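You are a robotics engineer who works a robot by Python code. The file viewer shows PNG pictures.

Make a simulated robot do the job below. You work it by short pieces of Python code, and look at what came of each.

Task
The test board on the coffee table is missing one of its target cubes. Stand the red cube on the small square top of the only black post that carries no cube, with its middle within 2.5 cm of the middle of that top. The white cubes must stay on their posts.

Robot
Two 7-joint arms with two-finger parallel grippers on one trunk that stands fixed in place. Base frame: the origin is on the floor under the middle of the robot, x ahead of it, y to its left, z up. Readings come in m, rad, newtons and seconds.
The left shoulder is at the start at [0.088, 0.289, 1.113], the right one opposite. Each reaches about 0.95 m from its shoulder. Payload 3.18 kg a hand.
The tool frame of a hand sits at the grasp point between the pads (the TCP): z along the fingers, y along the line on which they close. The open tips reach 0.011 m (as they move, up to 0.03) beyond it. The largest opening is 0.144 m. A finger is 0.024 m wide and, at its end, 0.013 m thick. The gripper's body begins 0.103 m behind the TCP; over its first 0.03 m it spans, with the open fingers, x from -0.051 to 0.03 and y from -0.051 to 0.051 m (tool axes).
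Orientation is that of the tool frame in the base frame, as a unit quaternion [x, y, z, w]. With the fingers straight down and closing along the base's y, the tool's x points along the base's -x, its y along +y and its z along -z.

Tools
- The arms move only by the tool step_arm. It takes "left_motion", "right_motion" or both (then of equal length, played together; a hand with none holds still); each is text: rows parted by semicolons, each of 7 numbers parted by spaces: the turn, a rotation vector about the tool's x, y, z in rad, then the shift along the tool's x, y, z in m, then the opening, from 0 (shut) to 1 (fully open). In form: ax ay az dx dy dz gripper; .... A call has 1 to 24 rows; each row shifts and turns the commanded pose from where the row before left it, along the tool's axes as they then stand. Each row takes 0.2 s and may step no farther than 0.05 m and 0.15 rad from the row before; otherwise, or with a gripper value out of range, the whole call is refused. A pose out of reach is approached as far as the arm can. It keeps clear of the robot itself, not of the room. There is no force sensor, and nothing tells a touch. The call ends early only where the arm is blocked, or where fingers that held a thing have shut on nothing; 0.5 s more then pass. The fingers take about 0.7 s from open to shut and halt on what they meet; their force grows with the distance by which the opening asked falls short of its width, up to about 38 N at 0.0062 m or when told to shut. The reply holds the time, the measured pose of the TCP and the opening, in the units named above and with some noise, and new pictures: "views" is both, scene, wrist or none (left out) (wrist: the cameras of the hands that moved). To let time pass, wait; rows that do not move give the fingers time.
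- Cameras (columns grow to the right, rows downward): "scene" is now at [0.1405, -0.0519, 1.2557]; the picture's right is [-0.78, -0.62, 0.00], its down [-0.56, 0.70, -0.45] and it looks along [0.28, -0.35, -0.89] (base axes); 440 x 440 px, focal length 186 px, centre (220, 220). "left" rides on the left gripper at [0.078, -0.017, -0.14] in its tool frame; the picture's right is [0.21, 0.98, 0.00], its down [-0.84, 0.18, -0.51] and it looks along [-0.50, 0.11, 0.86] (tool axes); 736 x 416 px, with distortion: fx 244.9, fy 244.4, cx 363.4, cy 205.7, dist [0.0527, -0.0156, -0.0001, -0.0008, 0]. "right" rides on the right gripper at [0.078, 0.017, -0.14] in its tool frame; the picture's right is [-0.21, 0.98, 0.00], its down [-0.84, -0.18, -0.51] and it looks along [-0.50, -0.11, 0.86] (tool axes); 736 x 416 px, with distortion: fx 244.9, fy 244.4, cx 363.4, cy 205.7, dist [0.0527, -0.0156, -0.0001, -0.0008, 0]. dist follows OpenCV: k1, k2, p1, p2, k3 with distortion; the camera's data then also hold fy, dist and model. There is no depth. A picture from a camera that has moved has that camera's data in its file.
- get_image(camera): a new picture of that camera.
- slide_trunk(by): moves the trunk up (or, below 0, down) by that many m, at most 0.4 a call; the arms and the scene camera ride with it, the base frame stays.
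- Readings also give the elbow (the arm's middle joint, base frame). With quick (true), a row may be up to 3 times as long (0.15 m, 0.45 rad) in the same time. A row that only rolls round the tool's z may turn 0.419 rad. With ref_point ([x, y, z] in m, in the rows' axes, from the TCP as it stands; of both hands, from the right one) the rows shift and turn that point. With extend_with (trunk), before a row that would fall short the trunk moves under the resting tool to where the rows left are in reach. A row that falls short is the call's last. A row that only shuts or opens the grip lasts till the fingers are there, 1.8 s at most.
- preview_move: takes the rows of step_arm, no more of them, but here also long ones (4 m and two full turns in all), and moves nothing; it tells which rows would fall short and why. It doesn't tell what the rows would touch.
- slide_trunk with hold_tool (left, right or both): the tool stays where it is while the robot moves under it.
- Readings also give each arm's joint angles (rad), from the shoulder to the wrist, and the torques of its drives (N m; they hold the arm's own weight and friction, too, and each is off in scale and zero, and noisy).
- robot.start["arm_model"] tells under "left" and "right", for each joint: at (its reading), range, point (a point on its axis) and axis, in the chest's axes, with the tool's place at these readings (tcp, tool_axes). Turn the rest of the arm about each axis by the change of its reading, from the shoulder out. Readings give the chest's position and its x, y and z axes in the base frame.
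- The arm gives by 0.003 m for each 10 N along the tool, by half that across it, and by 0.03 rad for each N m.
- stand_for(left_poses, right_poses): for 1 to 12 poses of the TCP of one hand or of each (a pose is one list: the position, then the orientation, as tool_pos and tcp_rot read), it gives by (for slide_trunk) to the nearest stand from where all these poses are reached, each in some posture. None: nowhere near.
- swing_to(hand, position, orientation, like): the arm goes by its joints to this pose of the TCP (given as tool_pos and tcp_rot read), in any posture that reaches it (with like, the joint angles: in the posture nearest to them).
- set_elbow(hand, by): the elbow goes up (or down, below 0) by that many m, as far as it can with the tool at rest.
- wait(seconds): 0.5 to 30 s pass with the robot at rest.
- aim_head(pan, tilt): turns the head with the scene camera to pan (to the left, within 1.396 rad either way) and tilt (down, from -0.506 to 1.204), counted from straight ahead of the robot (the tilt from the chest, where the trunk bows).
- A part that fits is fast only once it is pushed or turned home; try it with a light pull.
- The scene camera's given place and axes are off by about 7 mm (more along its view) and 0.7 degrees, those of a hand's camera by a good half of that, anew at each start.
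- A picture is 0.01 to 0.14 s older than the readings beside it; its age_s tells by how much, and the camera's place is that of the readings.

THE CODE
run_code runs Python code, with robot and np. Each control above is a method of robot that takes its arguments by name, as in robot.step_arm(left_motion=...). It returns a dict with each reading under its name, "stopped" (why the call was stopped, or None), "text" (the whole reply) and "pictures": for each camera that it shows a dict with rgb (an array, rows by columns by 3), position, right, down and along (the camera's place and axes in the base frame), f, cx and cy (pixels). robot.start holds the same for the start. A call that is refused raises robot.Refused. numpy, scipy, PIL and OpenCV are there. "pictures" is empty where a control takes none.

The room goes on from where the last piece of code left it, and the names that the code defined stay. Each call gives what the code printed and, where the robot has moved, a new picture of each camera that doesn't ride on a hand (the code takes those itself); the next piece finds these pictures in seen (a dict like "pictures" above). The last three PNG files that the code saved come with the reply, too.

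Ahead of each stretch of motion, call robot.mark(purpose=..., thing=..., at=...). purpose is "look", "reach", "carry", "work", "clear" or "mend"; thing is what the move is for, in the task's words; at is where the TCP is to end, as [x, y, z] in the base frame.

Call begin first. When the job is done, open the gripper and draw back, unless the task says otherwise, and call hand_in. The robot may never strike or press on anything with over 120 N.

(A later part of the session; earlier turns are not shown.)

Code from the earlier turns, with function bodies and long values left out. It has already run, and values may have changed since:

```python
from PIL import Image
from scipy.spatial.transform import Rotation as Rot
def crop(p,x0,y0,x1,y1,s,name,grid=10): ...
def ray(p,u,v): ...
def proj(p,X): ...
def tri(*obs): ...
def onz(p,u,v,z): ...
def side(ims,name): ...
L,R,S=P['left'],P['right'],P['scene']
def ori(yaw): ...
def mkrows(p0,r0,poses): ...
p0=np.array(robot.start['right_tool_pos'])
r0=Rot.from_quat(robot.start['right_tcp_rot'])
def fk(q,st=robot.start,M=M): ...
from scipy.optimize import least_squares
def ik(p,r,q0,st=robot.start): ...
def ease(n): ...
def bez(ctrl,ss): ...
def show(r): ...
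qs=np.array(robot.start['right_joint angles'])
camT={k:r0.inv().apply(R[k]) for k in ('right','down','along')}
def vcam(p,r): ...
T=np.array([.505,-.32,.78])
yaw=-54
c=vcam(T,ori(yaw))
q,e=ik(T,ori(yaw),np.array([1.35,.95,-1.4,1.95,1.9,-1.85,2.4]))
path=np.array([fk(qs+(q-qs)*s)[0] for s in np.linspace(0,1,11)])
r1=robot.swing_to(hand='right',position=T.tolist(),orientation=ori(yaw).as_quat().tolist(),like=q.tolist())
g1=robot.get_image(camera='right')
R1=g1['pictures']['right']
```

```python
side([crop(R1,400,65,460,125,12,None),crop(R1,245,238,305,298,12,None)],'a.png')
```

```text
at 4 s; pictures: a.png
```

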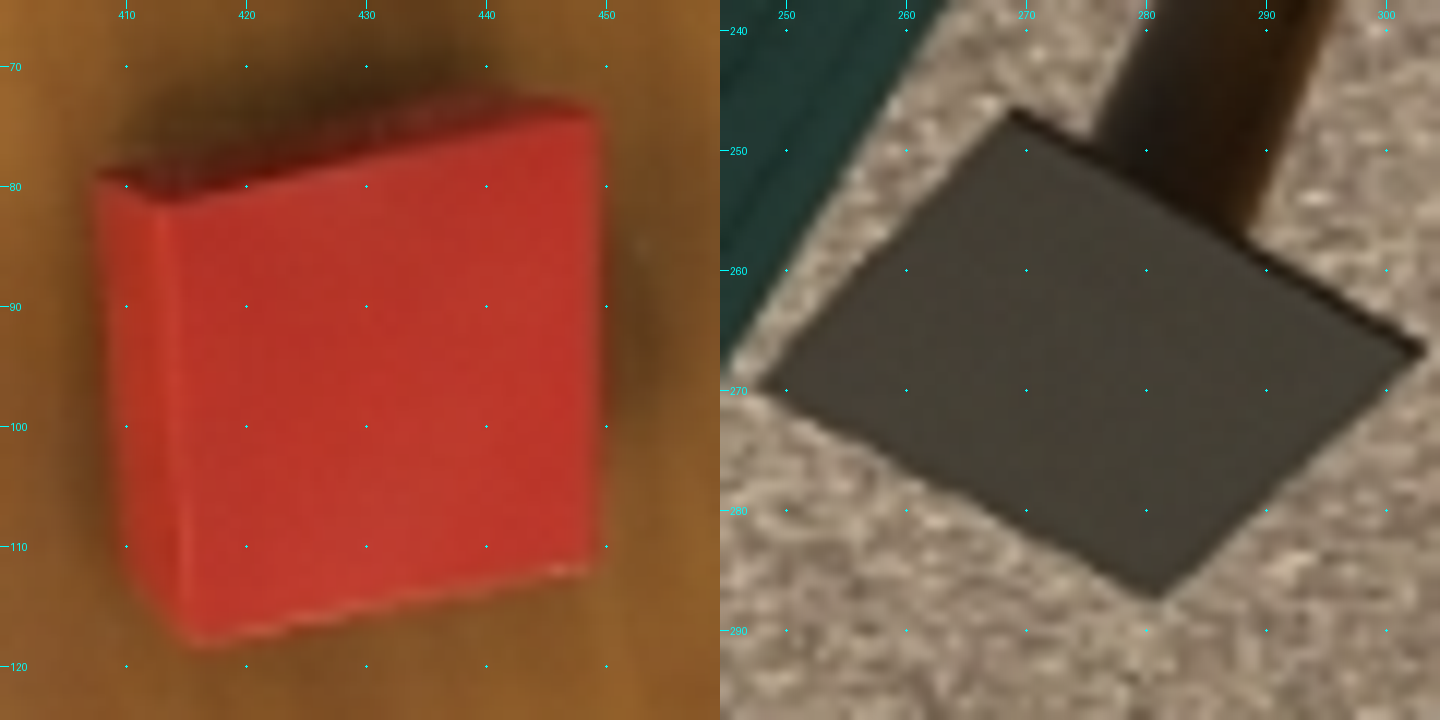

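```python
obs=[]
def add(p,cam,d,s=.6):
    for k,uv in d.items(): obs.append((p,cam,k,np.array(uv,float),s))
add(L,'L',dict(A=(284.5,107.5),B=(296.7,128.3),C=(278.7,137.3),D=(266.7,117),a=(290,105),P0=(92,17.5),P1=(92,52),P2=(52,32),hole=(181.3,139.3)),.8)
add(R,'R',dict(A=(446.5,186),B=(461,200),C=(443,214.5),D=(428.5,200.3),a=(441,176.3),d=(424,190.3),P0=(319,203),P1=(318.3,230.5),P2=(285.5,227.5),P3=(284,199.7),hole=(354.8,250.4)))
add(R1,'R',dict(A=(413,81.5),B=(449.5,73.8),C=(449.3,112),D=(415.3,118.7),a=(407.3,78.8),P0=(268.5,247.3),P1=(303,267.5),P2=(280.7,287.8),P3=(247.3,269.7),hole=(408.2,234.6)))
def fixcam(p,e):
    A=np.stack([p['right'],p['down'],p['along']],1);B=A@Rot.from_rotvec(e[3:]).as_matrix()
    c=dict(p);c.update(position=p['position']+A@e[:3],right=B[:,0],down=B[:,1],along=B[:,2]);return c
def model(x):
    d={};rz=Rot.from_euler('z',x[3]);h=x[4]/2
    for k,(i,j) in zip('ABCD',[(-1,1),(1,1),(1,-1),(-1,-1)]):
        d[k]=x[:3]+rz.apply([i*h,j*h,h]);d[k.lower()]=x[:3]+rz.apply([i*h,j*h,-h])
    rz=Rot.from_euler('z',x[8]);h=x[9]/2
    for k,(i,j) in enumerate([(-1,1),(1,1),(1,-1),(-1,-1)]): d['P%d'%k]=x[5:8]+rz.apply([i*h,j*h,0])
    d['hole']=x[10:13];return d
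def res(x):
    d=model(x);E={'L':x[13:19],'R':x[19:25]};o=[]
    for p,cam,k,uv,s in obs:o+=list((proj(fixcam(p,E[cam]),d[k])[0]-uv)/s)
    pr=np.array([.003,.003,.004,.006,.006,.006])
    return np.r_[o,E['L']/pr,E['R']/pr]
x0=np.r_[.607,-.251,.438,np.radians(36),.058,.472,-.544,.648,np.radians(-18),.058,.71,-.51,.48,np.zeros(12)]
def fit():
    s=least_squares(res,x0,x_scale=.01);x=s.x;sd=np.sqrt(np.diag(np.linalg.inv(s.jac.T@s.jac)))
    print('rms',np.sqrt(np.mean(s.fun**2)),'\ncube',x[:3],np.degrees(x[3]),x[4],sd[:5],'\nplate',x[5:8],np.degrees(x[8]),x[9],sd[5:10],'\n',x[10:13],x[13:19],x[19:]);return x
X=fit()
```

```text
rms 0.441156303929668 
cube [ 0.6003 -0.2492  0.4492] 34.84641631078048 0.057006135240758336 [0.0016 0.0018 0.0068 0.0095 0.0007] 
plate [ 0.4664 -0.5353  0.6597] -18.387297444975527 0.056539752789708596 [0.0009 0.0008 0.0041 0.0089 0.0006] 
 [ 0.6945 -0.4992  0.5006] [ 0.0005 -0.0022 -0.0011  0.0017 -0.0018  0.0079] [ 0.0017  0.0011 -0.0001 -0.0016  0.0024 -0.0053]
at 4 s; pictures: none, as the robot has not moved
```

```python
cp=np.array(r1['right_tool_pos']);cr=Rot.from_quat(r1['right_tcp_rot'])
ss=ease(9);tgt=np.array([.600,-.249,.54])
pts=bez([cp,[.595,-.253,.70],tgt],ss)
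poses=[(q,ori(-54-1.1*s),1-.3*s) for q,s in zip(pts,ss)]
print(np.linalg.norm(np.diff(np.r_[[cp],pts],axis=0),axis=1))
ext=[([.600,-.249,z],ori(-55.1),.7) for z in (.51,.48,.45,.435)]
pv=robot.preview_move(right_motion=mkrows(cp,cr,poses+ext))['text'];print(pv)
if pv=='every row is in reach':
    r2=robot.step_arm(right_motion=mkrows(cp,cr,poses),views='wrist');show(r2);R2=r2['pictures']['right']
    cp,cr=poses[-1][:2]
    print({k:proj(fixcam(R2,X[19:]),v)[0].round(1).tolist() for k,v in model(X).items()})
```

```text
[0.0118 0.0309 0.0384 0.0384 0.0384 0.0384 0.0384 0.0309 0.0118]
every row is in reach
time: 6.1
left_tool_pos: [0.4915, -0.0464, 1.0309]
left_tcp_rot: [-0.001, 1.0, 0.0, -0.001]
left_width: 0.1441
left_joint angles: [2.128, 0.07, -1.55, 1.513, -1.862, 2.005, -2.346]
left_joint torques: [24.48, 5.58, 7.33, -3.26, -0.05, -0.06, -0.08]
left_elbow: [0.4267, 0.2869, 1.2478]
right_tool_pos: [0.599, -0.2469, 0.5407]
right_tcp_rot: [0.462, 0.887, 0.0, -0.001]
right_width: 0.1024
right_joint angles: [1.084, 0.518, -1.382, 1.244, 1.496, -1.482, 2.143]
right_joint torques: [20.56, 2.92, 8.25, 4.26, 0.05, 0.1, 0.03]
right_elbow: [0.3512, -0.4411, 0.9097]
right joints allow a turn about the tool's z of: [0.873, -5.061]
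trunk travel left (down, up): [-0.196, 0.174]
chest position: [0.0675, -0.0005, 1.1172]
chest axes: [[0.9839, 0.0, -0.1787], [0.0, 1.0, 0.0], [0.1787, 0.0, 0.9839]]
head pan, tilt: [-0.899, 1.107]
{'A': [322.1, 142.7], 'a': [330.1, 126.8], 'B': [389.5, 128.6], 'b': [384.5, 115.1], 'C': [398.5, 189.9], 'c': [392.4, 167.2], 'D': [339.3, 200.7], 'd': [343.6, 176.5], 'P0': [-1.8, 517.7], 'P1': [73.8, 553.6], 'P2': [62.4, 556.0], 'P3': [0.5, 521.2], 'hole': [353.8, 360.7]}
at 6 s; pictures: scene, right.png
```

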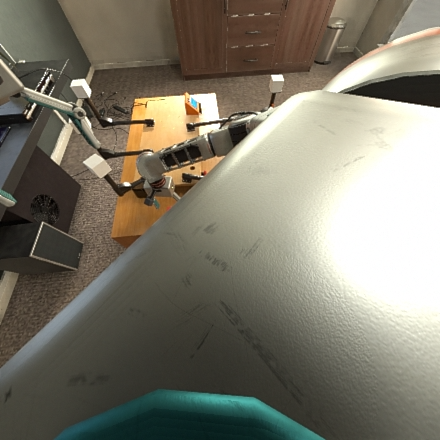

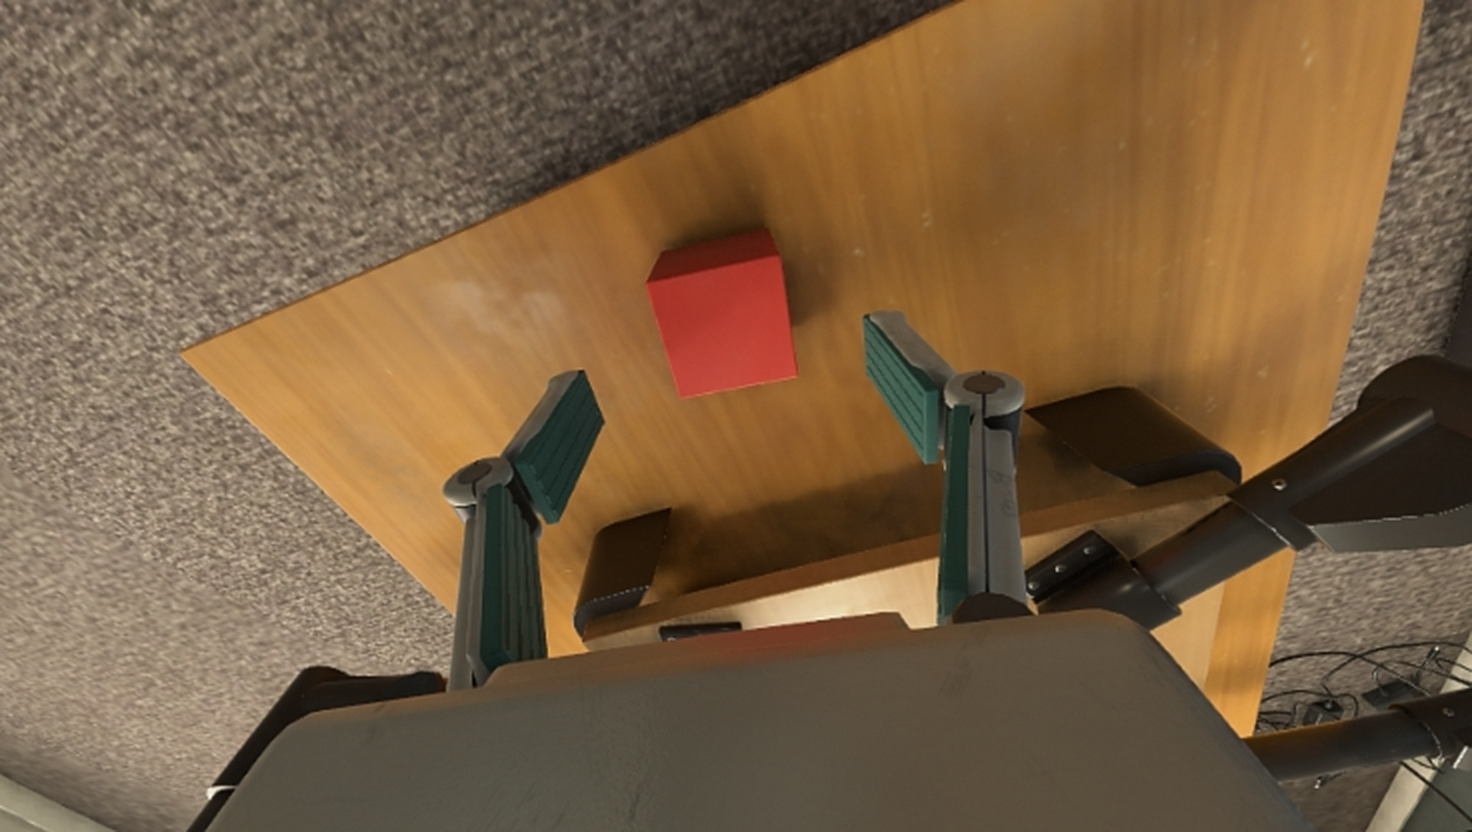

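```python
crop(R2,310,105,410,210,10,'a.png')
h=lambda u,v:(u/2-.25,v/2-.25)
add(R2,'R',dict(A=h(647,282),B=h(778,254),C=h(797,376),D=h(681,398),a=h(662,252),b=h(768,228)))
X=fit()
E=X[19:]
print('table corner',tri((fixcam(R,E),*h(727,190)),(fixcam(R1,E),*h(524,222)),(fixcam(R2,E),*h(180,353))))
```

```text
rms 0.4767167419230833 
cube [ 0.6004 -0.2485  0.4445] 35.17239208420378 0.05707414700263648 [0.0012 0.0012 0.0035 0.0062 0.0004] 
plate [ 0.4665 -0.5356  0.6581] -18.25340812397017 0.0566411789109905 [0.0007 0.0008 0.0031 0.0085 0.0005] 
 [ 0.6952 -0.4996  0.4969] [ 0.0011 -0.0021 -0.0016  0.003   0.0003  0.0071] [ 0.0023  0.0011  0.0006  0.0012  0.001  -0.0073]
table corner (array([ 0.331 , -0.4028,  0.417 ]), [0.0029, 0.002, 0.0011])
at 6 s; pictures: a.png
```

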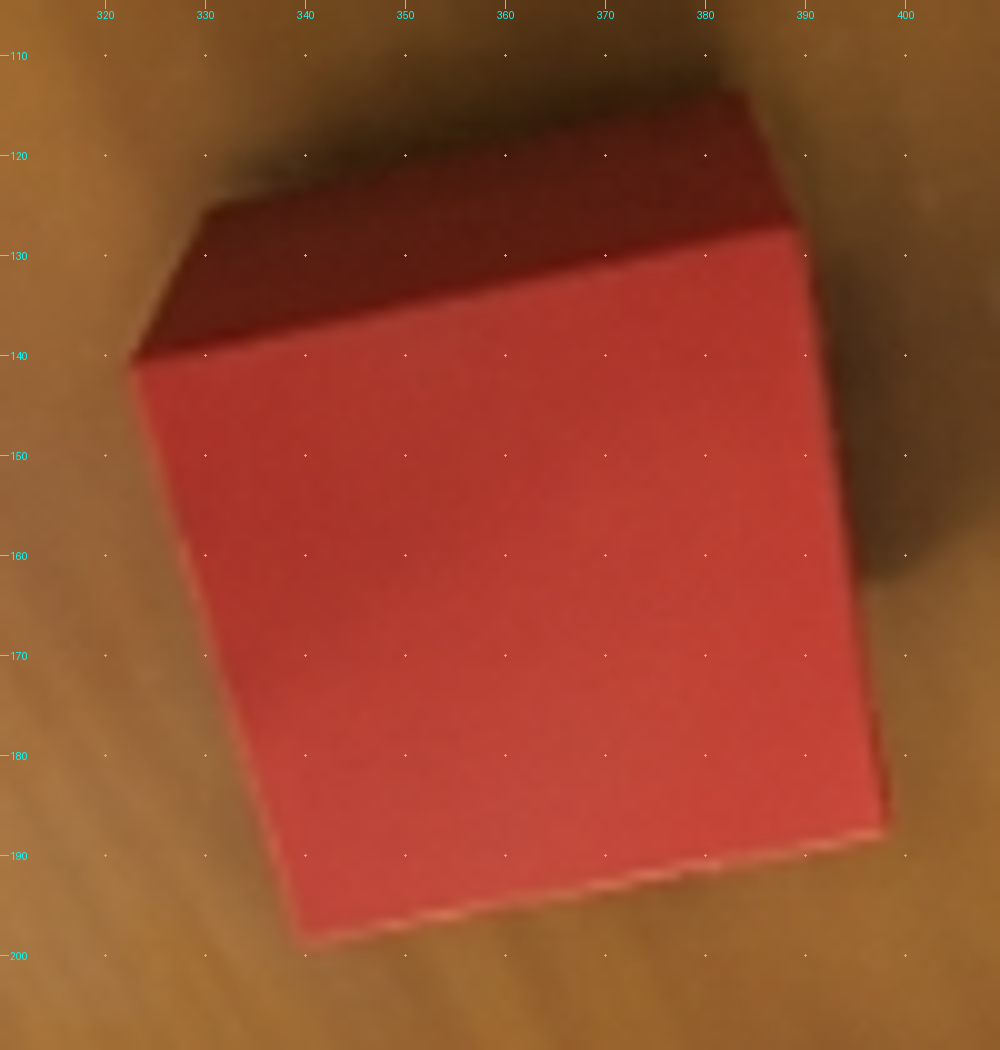

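```python
cp=np.array(r2['right_tool_pos']);cr=Rot.from_quat(r2['right_tcp_rot'])
tgt=np.array([.6004,-.2485,.457]);ss=ease(5)
poses=[(cp+(tgt-cp)*s,ori(-54.9),.7-.1*s) for s in ss]+[(tgt,ori(-54.9),0.)]
robot.mark(purpose='reach',thing='red cube',at=tgt.tolist())
r3=robot.step_arm(right_motion=mkrows(cp,cr,poses),views='wrist');show(r3);R3=r3['pictures']['right']
print({k:proj(fixcam(R3,X[19:]),v)[0].round(1).tolist() for k,v in model(X).items()})
crop(R3,295,125,440,285,7,'a.png')
```

```text
time: 8.5
left_tool_pos: [0.4916, -0.0464, 1.0308]
left_tcp_rot: [-0.001, 1.0, 0.0, -0.001]
left_width: 0.1441
left_joint angles: [2.128, 0.072, -1.55, 1.513, -1.862, 2.005, -2.346]
left_joint torques: [24.92, 5.02, 6.74, -2.71, -0.13, 0.07, -0.05]
left_elbow: [0.4267, 0.2869, 1.2478]
right_tool_pos: [0.5997, -0.2509, 0.4585]
right_tcp_rot: [0.462, 0.887, 0.0, 0.0]
right_width: 0.058
right_joint angles: [0.995, 0.375, -1.367, 0.925, 1.396, -1.286, 1.929]
right_joint torques: [20.85, 2.01, 6.16, 4.16, 0.15, 0.04, -0.01]
right_elbow: [0.344, -0.3938, 0.8806]
right joints allow a turn about the tool's z of: [1.047, -4.887]
trunk travel left (down, up): [-0.196, 0.174]
chest position: [0.0676, -0.0005, 1.1172]
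chest axes: [[0.9839, 0.0, -0.1789], [0.0, 1.0, 0.0], [0.1789, 0.0, 0.9839]]
head pan, tilt: [-0.899, 1.107]
{'A': [297.0, 177.7], 'a': [315.0, 146.8], 'B': [399.9, 157.4], 'b': [390.3, 130.9], 'C': [411.8, 240.9], 'c': [400.5, 198.3], 'D': [326.2, 254.7], 'd': [335.2, 210.1], 'P0': [4227.3, -3685.4], 'P1': [914.0, -558.8], 'P2': [610.7, -123.2], 'P3': [2179.9, -1616.7], 'hole': [349.0, 443.9]}
at 9 s; pictures: scene, right.png, a.png
```

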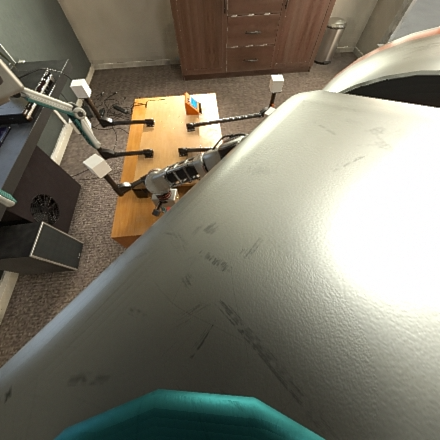

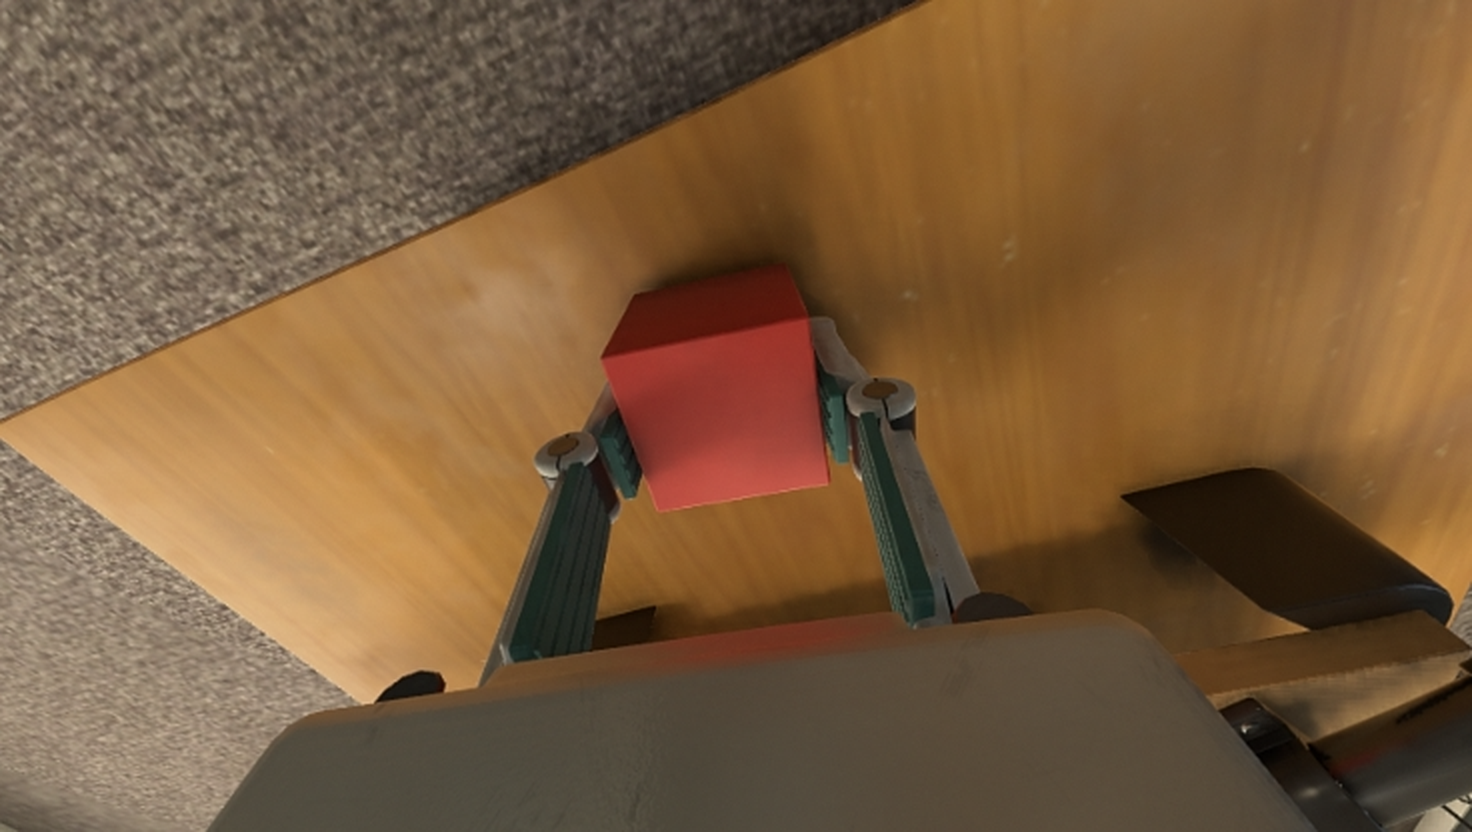

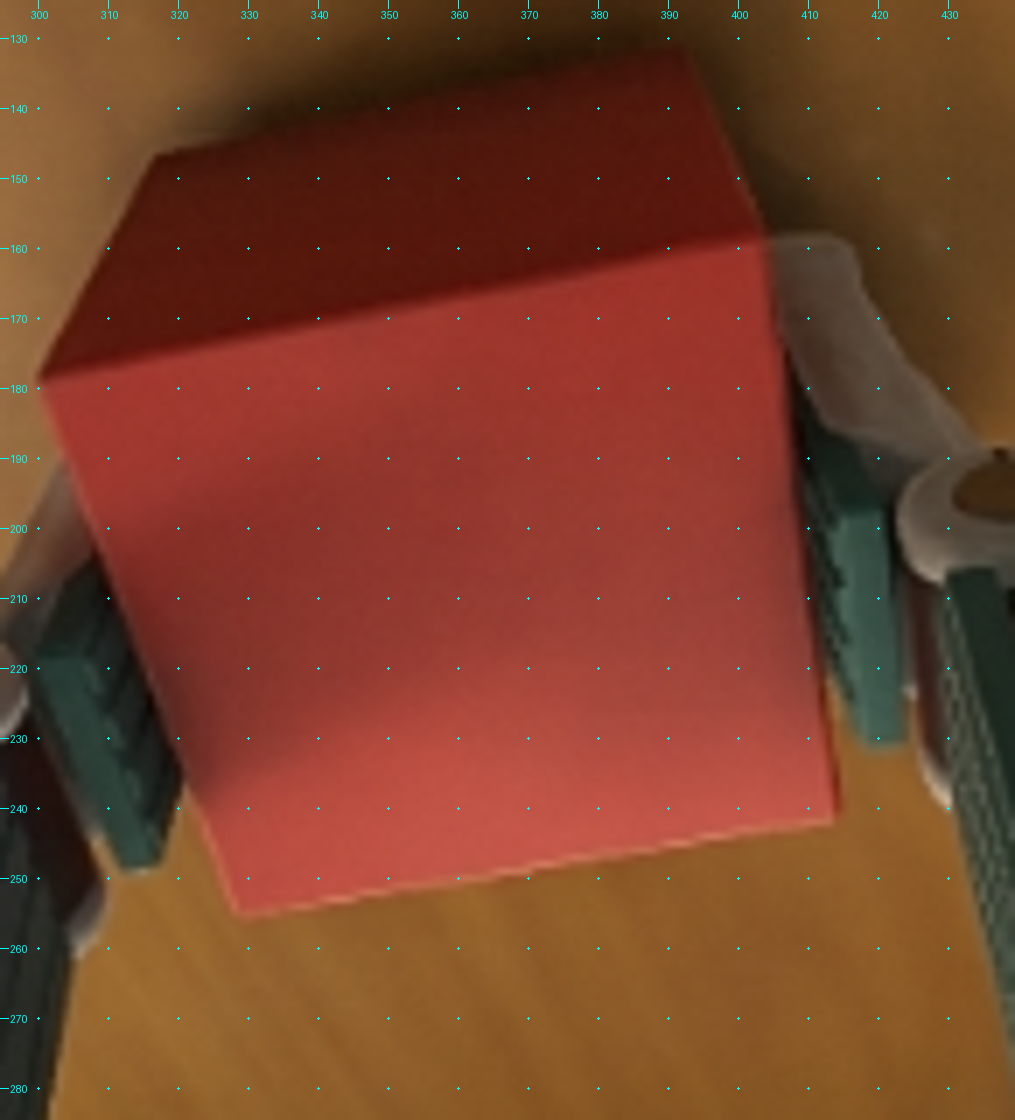

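```python
d=model(X);PL=np.array([d['P%d'%i] for i in range(4)])
for T in ([.50,-.48,.765],[.51,-.49,.765],[.51,-.51,.76],[.50,-.52,.76],[.467,-.535,.76]):
    c=fixcam(vcam(np.array(T),ori(-18.3)),X[19:]);print(T,(proj(c,PL)*2).round().tolist())
cp=np.array(r3['right_tool_pos']);cr=ori(-54.9)
tgt=np.array([.507,-.495,.765]);ss=ease(15)
pts=bez([cp,cp+[0,0,.24],[.575,-.34,.81],tgt],ss)
sm=lambda s:np.clip(s,0,1)**2*(3-2*np.clip(s,0,1))
poses=[(q,ori(-54.9+36.6*sm((s-.08)/.92)),0) for q,s in zip(pts,ss)]
print(pts,np.linalg.norm(np.diff(np.r_[[cp],pts],axis=0),axis=1))
ext=[([.48,-.525,.75],ori(-18.3),0)]+[([.467,-.536,z],ori(-18.3),0) for z in (.725,.695)]
pv=robot.preview_move(right_motion=mkrows(cp,cr,poses+ext))['text'];print(pv)
```

```text
[0.5, -0.48, 0.765] [[629.0, 226.0], [661.0, 337.0], [561.0, 356.0], [516.0, 250.0]]
[0.51, -0.49, 0.765] [[634.0, 195.0], [667.0, 312.0], [563.0, 332.0], [517.0, 220.0]]
[0.51, -0.51, 0.76] [[669.0, 171.0], [699.0, 296.0], [591.0, 318.0], [547.0, 199.0]]
[0.5, -0.52, 0.76] [[700.0, 181.0], [726.0, 303.0], [619.0, 325.0], [579.0, 208.0]]
[0.467, -0.535, 0.76] [[765.0, 231.0], [782.0, 342.0], [678.0, 362.0], [648.0, 256.0]]
[[ 0.5997 -0.2509  0.466 ]
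 [ 0.5996 -0.2514  0.4876]
 [ 0.5991 -0.253   0.5202]
 [ 0.5979 -0.257   0.5591]
 [ 0.5958 -0.2638  0.599 ]
 [ 0.5926 -0.274   0.6381]
 [ 0.5879 -0.2885  0.6756]
 [ 0.5811 -0.3085  0.7102]
 [ 0.5717 -0.3347  0.7395]
 [ 0.5597 -0.3668  0.7609]
 [ 0.5456 -0.4029  0.7723]
 [ 0.5309 -0.4391  0.7746]
 [ 0.5183 -0.4689  0.7712]
 [ 0.5099 -0.4883  0.7669]
 [ 0.507  -0.495   0.765 ]] [0.0075 0.0216 0.0326 0.0392 0.0405 0.0405 0.0405 0.0405 0.0404 0.0404
 0.0404 0.0391 0.0326 0.0216 0.0075]
every row is in reach
at 9 s; pictures: scene
```

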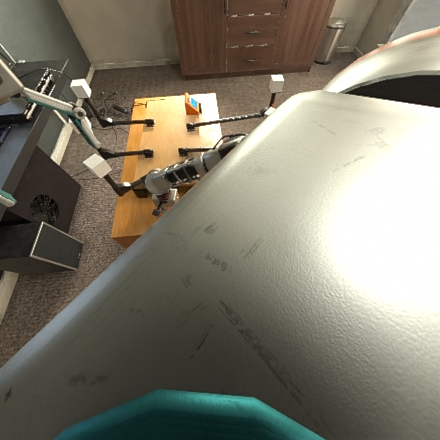

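```python
robot.mark(purpose='carry',thing='red cube',at=[.467,-.536,.70])
r4=robot.step_arm(right_motion=mkrows(cp,cr,poses),views='wrist');show(r4);R4=r4['pictures']['right']
print(proj(fixcam(R4,X[19:]),PL))
crop(R4,250,80,360,190,10,'a.png')
```

```text
time: 12.1
left_tool_pos: [0.4916, -0.0465, 1.0308]
left_tcp_rot: [-0.001, 1.0, 0.0, -0.001]
left_width: 0.1441
left_joint angles: [2.131, 0.07, -1.548, 1.513, -1.862, 2.007, -2.346]
left_joint torques: [24.69, 4.19, 8.01, -2.28, -0.07, 0.06, -0.06]
left_elbow: [0.4267, 0.2869, 1.2478]
right_tool_pos: [0.5089, -0.4937, 0.7626]
right_tcp_rot: [0.16, 0.987, 0.002, 0.001]
right_width: 0.058
right_joint angles: [1.216, 1.3, -1.21, 1.829, 1.934, -1.744, 1.374]
right_joint torques: [13.69, 8.19, 10.81, 1.59, 0.05, 0.16, -0.02]
right_elbow: [0.2024, -0.6312, 1.0565]
right joints allow a turn about the tool's z of: [1.571, -4.363]
trunk travel left (down, up): [-0.196, 0.174]
chest position: [0.068, -0.0006, 1.1164]
chest axes: [[0.9835, 0.0, -0.181], [0.0001, 1.0, 0.0001], [0.181, -0.0001, 0.9835]]
head pan, tilt: [-0.899, 1.107]
[[321.8905  99.1617]
 [338.2469 157.9824]
 [285.9714 168.5483]
 [263.0814 112.3704]]
at 12 s; pictures: scene, right.png, a.png
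```

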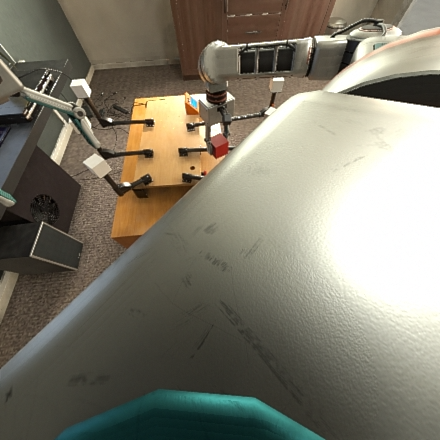

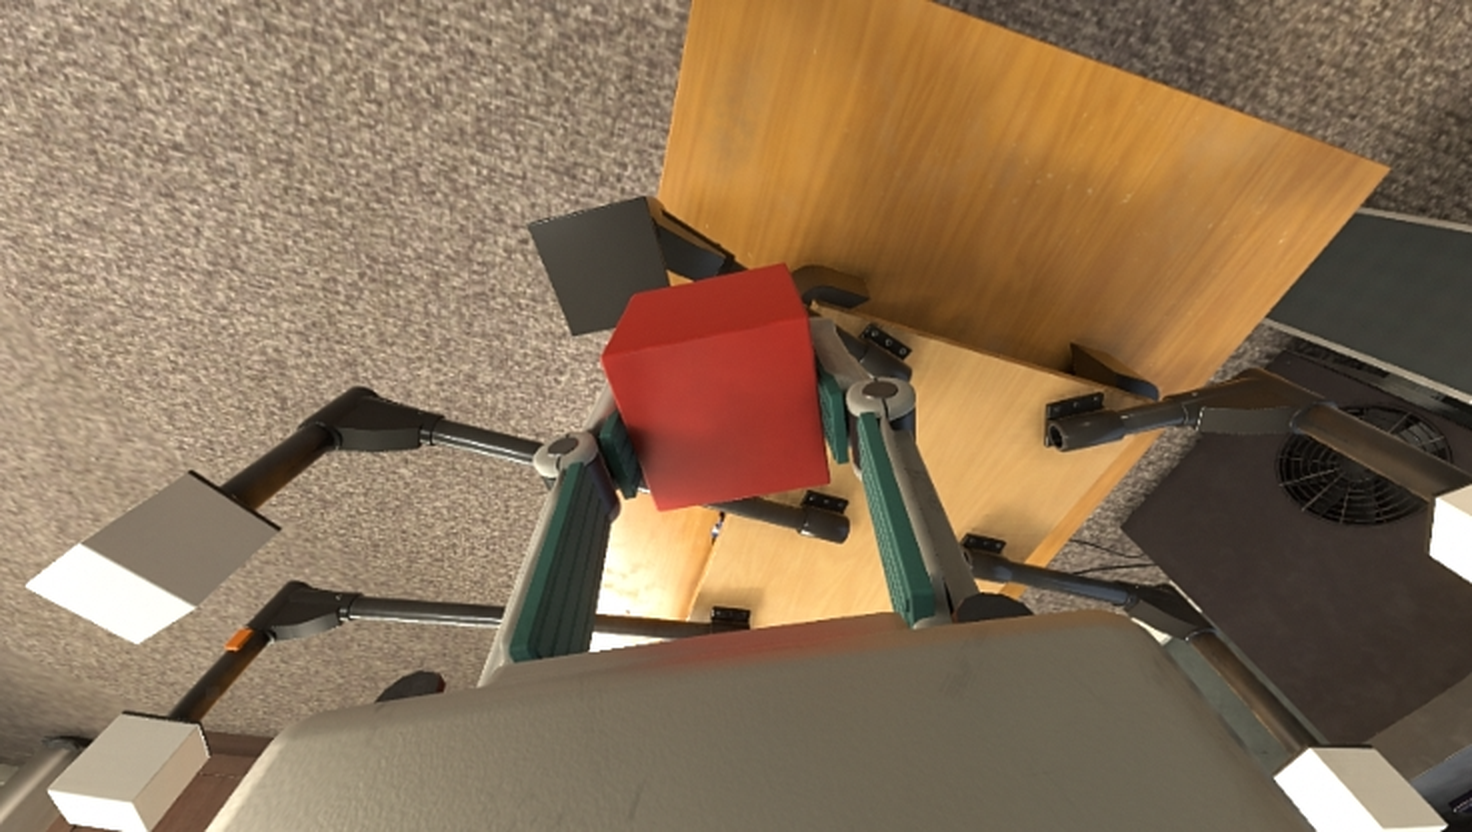

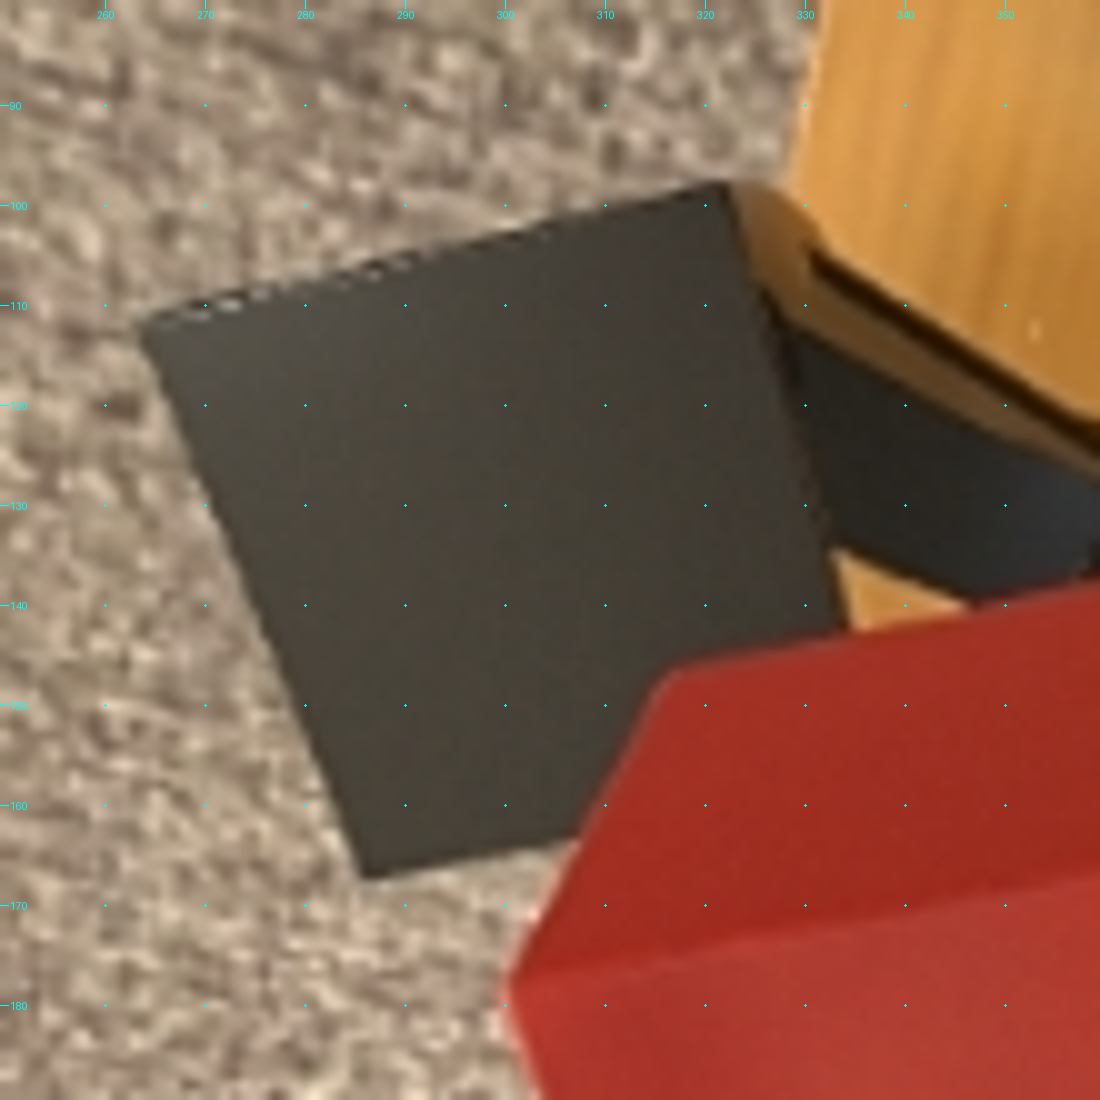

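```python
add(R4,'R',dict(P0=(322,98),P2=(286,167.8),P3=(263,111.8)),.5)
inh=dict(A=(300,178.5),B=(403.3,158.2),C=(414.3,242.2),D=(328.3,256),a=(316.8,146.7),b=(392.2,130.8))
def res2(x):
    y=x[:25].copy();y[[0,1,3]]=x[25:28];d=model(y);c=fixcam(R3,x[19:25])
    o=[(proj(c,d[k])[0]-uv)/.5 for k,uv in inh.items()]
    rel=Rot.from_quat(r3['right_tcp_rot']).inv().apply(y[:3]-r3['right_tool_pos'])
    return np.r_[res(x[:25]),np.ravel(o),rel[1]/.001,(x[4]-.059)/.001]
s=least_squares(res2,np.r_[X,X[[0,1,3]]],x_scale=.01);x=s.x;Cv=np.linalg.inv(s.jac.T@s.jac)
print(np.sqrt(np.mean(s.fun**2)),x[:5],x[5:10],np.degrees(x[[3,8,27]]),x[19:])
rel=Rot.from_quat(r3['right_tcp_rot']).inv().apply(np.r_[x[25:27],x[2]]-r3['right_tool_pos']);print('cube in tool',rel)
g=np.zeros(28);g[7]=1;g[2]=-1;g[4]=.5
place=x[5:8]+[0,0,x[4]/2]-ori(-18.3).apply(rel);print('place',place,'sd z',np.sqrt(g@Cv@g))
X2=x
print('white',tri((fixcam(R,x[19:25]),*h(316,510)),(fixcam(R4,x[19:25]),*h(279,528))))
```

```text
0.5781569642319362 [ 0.5995 -0.2493  0.4455  0.6141  0.0571] [ 0.466  -0.5362  0.6584 -0.3161  0.0565] [ 35.1832 -18.1115  35.0497] [ 0.0007  0.0021  0.0011  0.0024  0.0025 -0.0071  0.6009 -0.2492  0.6117]
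cube in tool [0.0007 0.002  0.013 ]
place [ 0.466  -0.5383  0.7   ] sd z 0.0014764833207046289
white (array([ 0.4951, -0.8194,  0.6573]), [0.0008, 0.0008])
at 12 s; pictures: none, as the robot has not moved
```

```python
cp=np.array([.5078,-.494,.7627]);cr=ori(-18.3)
tgt=np.array([.466,-.538,.6995])
ss=np.array([.1,.33,.58,.8,.93,1.])
pts=list(bez([cp,[.468,-.536,.757],[.466,-.538,.745],tgt+[0,0,.008]],ss))+[tgt+[0,0,.0035],tgt]
poses=[(q,cr,0) for q in pts];print(np.array(pts))
robot.mark(purpose='carry',thing='red cube',at=tgt.tolist())
r5=robot.step_arm(right_motion=mkrows(cp,cr,poses),views='wrist');show(r5);R5=r5['pictures']['right']
L5=robot.get_image(camera='left')['pictures']['left']
side([crop(L5,5,0,115,90,7,None),crop(R5,290,110,420,200,7,None)],'a.png')
```

```text
[[ 0.5012 -0.501   0.7616]
 [ 0.4861 -0.5169  0.7576]
 [ 0.4716 -0.5321  0.7464]
 [ 0.4665 -0.5375  0.7268]
 [ 0.466  -0.538   0.7143]
 [ 0.466  -0.538   0.7075]
 [ 0.466  -0.538   0.703 ]
 [ 0.466  -0.538   0.6995]]
time: 14.1
left_tool_pos: [0.4917, -0.0464, 1.0307]
left_tcp_rot: [-0.001, 1.0, 0.0, -0.001]
left_width: 0.1441
left_joint angles: [2.131, 0.072, -1.548, 1.513, -1.862, 2.007, -2.346]
left_joint torques: [25.1, 4.49, 7.49, -2.73, -0.03, 0.18, -0.01]
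left_elbow: [0.4267, 0.2869, 1.2478]
right_tool_pos: [0.4646, -0.5368, 0.7]
right_tcp_rot: [0.16, 0.987, 0.002, 0.001]
right_width: 0.058
right_joint angles: [1.058, 1.401, -1.244, 1.819, 1.796, -1.478, 1.182]
right_joint torques: [11.44, 10.64, 10.23, 1.76, 0.04, 0.15, 0.05]
right_elbow: [0.1634, -0.6414, 1.0609]
right joints allow a turn about the tool's z of: [1.745, -4.189]
trunk travel left (down, up): [-0.196, 0.174]
chest position: [0.0681, -0.0006, 1.1164]
chest axes: [[0.9835, 0.0, -0.1811], [0.0, 1.0, 0.0001], [0.1811, -0.0001, 0.9835]]
head pan, tilt: [-0.899, 1.107]
at 14 s; pictures: scene, right.png, a.png
```

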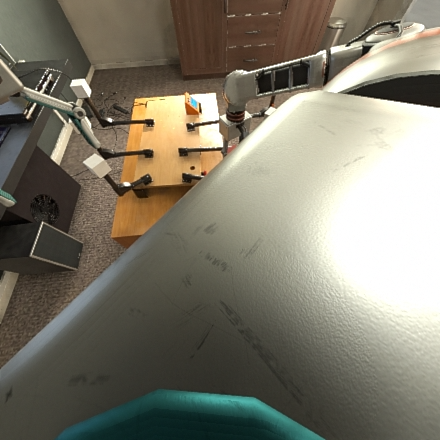

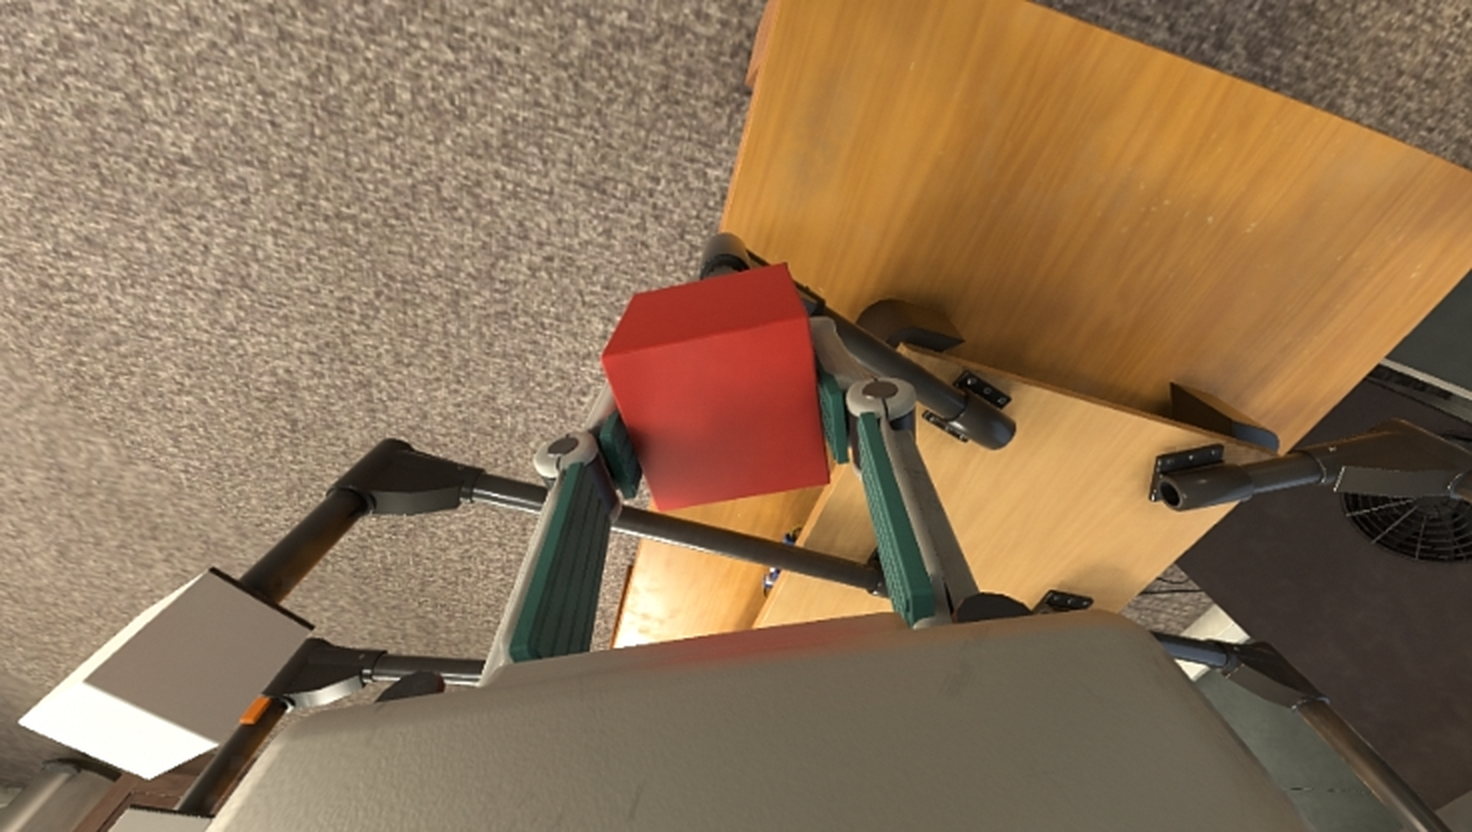

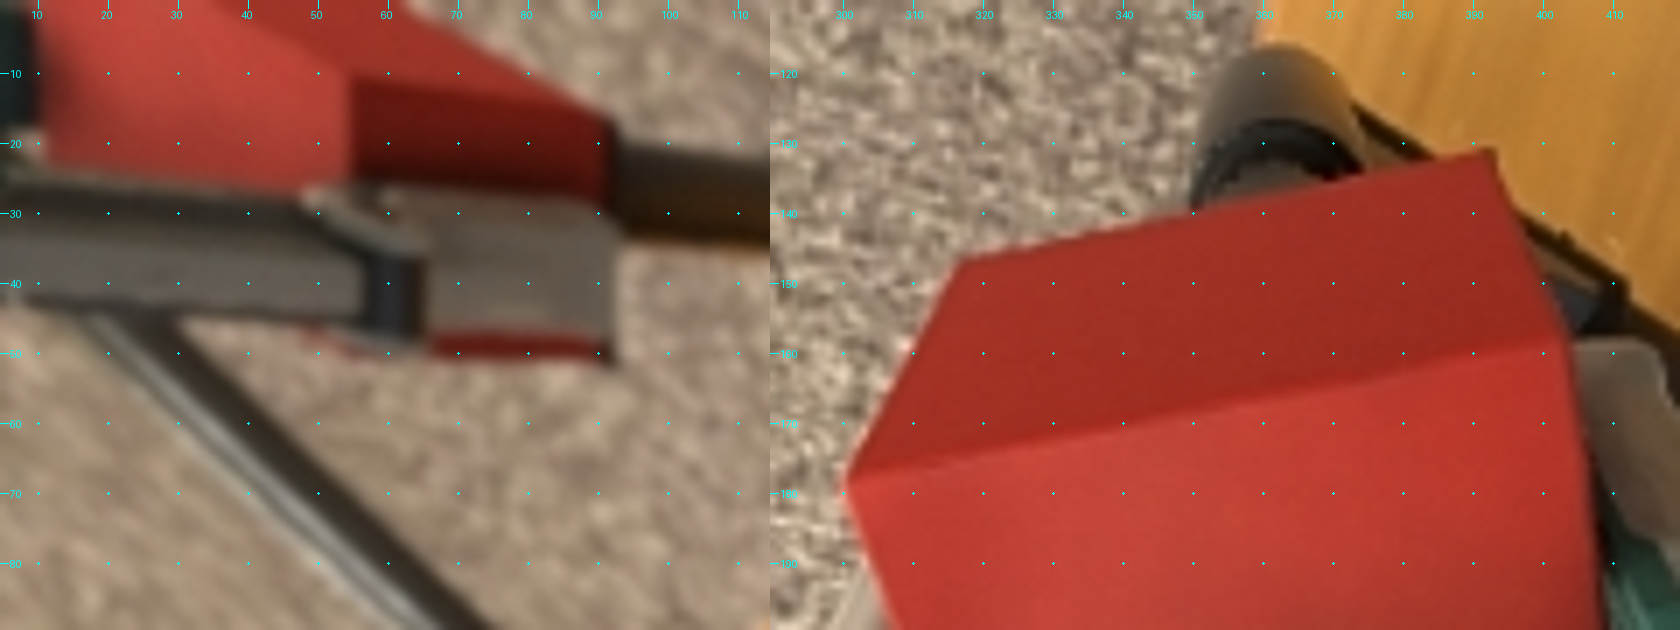

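```python
cp=tgt.copy();t2=cp+[0,0,-.0015]
robot.mark(purpose='clear',thing='red cube',at=[.466,-.538,.84])
poses=[(t2,cr,0),(t2,cr,.62)]+[(t2+[0,0,dz],cr,g) for dz,g in [(.008,.68),(.03,.76),(.063,.85),(.10,.93),(.13,1),(.142,1)]]
r6=robot.step_arm(right_motion=mkrows(cp,cr,poses),views='wrist');show(r6)
import time;time.sleep(1.5)
R6=robot.get_image(camera='right')['pictures']['right']
L6=robot.get_image(camera='left')['pictures']['left']
Image.fromarray(L6['rgb']).resize((1472,832),Image.LANCZOS).save('left.png')
side([crop(L6,5,0,115,90,7,None),crop(R6,300,100,420,190,7,None)],'a.png')
d=model(X2[:25]);PL=np.array([d['P%d'%i] for i in range(4)])
print(proj(fixcam(R6,X2[19:25]),PL+[0,0,.0571]))
```

```text
time: 16.6
left_tool_pos: [0.4916, -0.0464, 1.0307]
left_tcp_rot: [-0.001, 1.0, 0.0, -0.001]
left_width: 0.1441
left_joint angles: [2.131, 0.07, -1.55, 1.513, -1.862, 2.007, -2.346]
left_joint torques: [25.04, 5.54, 7.2, -2.94, -0.16, 0.17, 0.04]
left_elbow: [0.4267, 0.2869, 1.2478]
right_tool_pos: [0.4644, -0.5371, 0.8396]
right_tcp_rot: [0.162, 0.987, 0.0, 0.003]
right_width: 0.1438
right_joint angles: [1.243, 1.489, -1.093, 1.927, 2.124, -1.885, 1.356]
right_joint torques: [11.46, 7.76, 10.73, 0.41, 0.21, -0.04, 0.08]
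right_elbow: [0.1427, -0.6482, 1.0967]
right joints allow a turn about the tool's z of: [1.571, -4.363]
trunk travel left (down, up): [-0.196, 0.174]
chest position: [0.068, -0.0005, 1.1164]
chest axes: [[0.9835, 0.0, -0.181], [0.0, 1.0, 0.0], [0.181, 0.0, 0.9835]]
head pan, tilt: [-0.899, 1.107]
[[384.5364 110.7201]
 [392.7776 162.7632]
 [344.376  172.502 ]
 [330.7186 122.8582]]
at 17 s; pictures: scene, right.png, left.png, a.png
```

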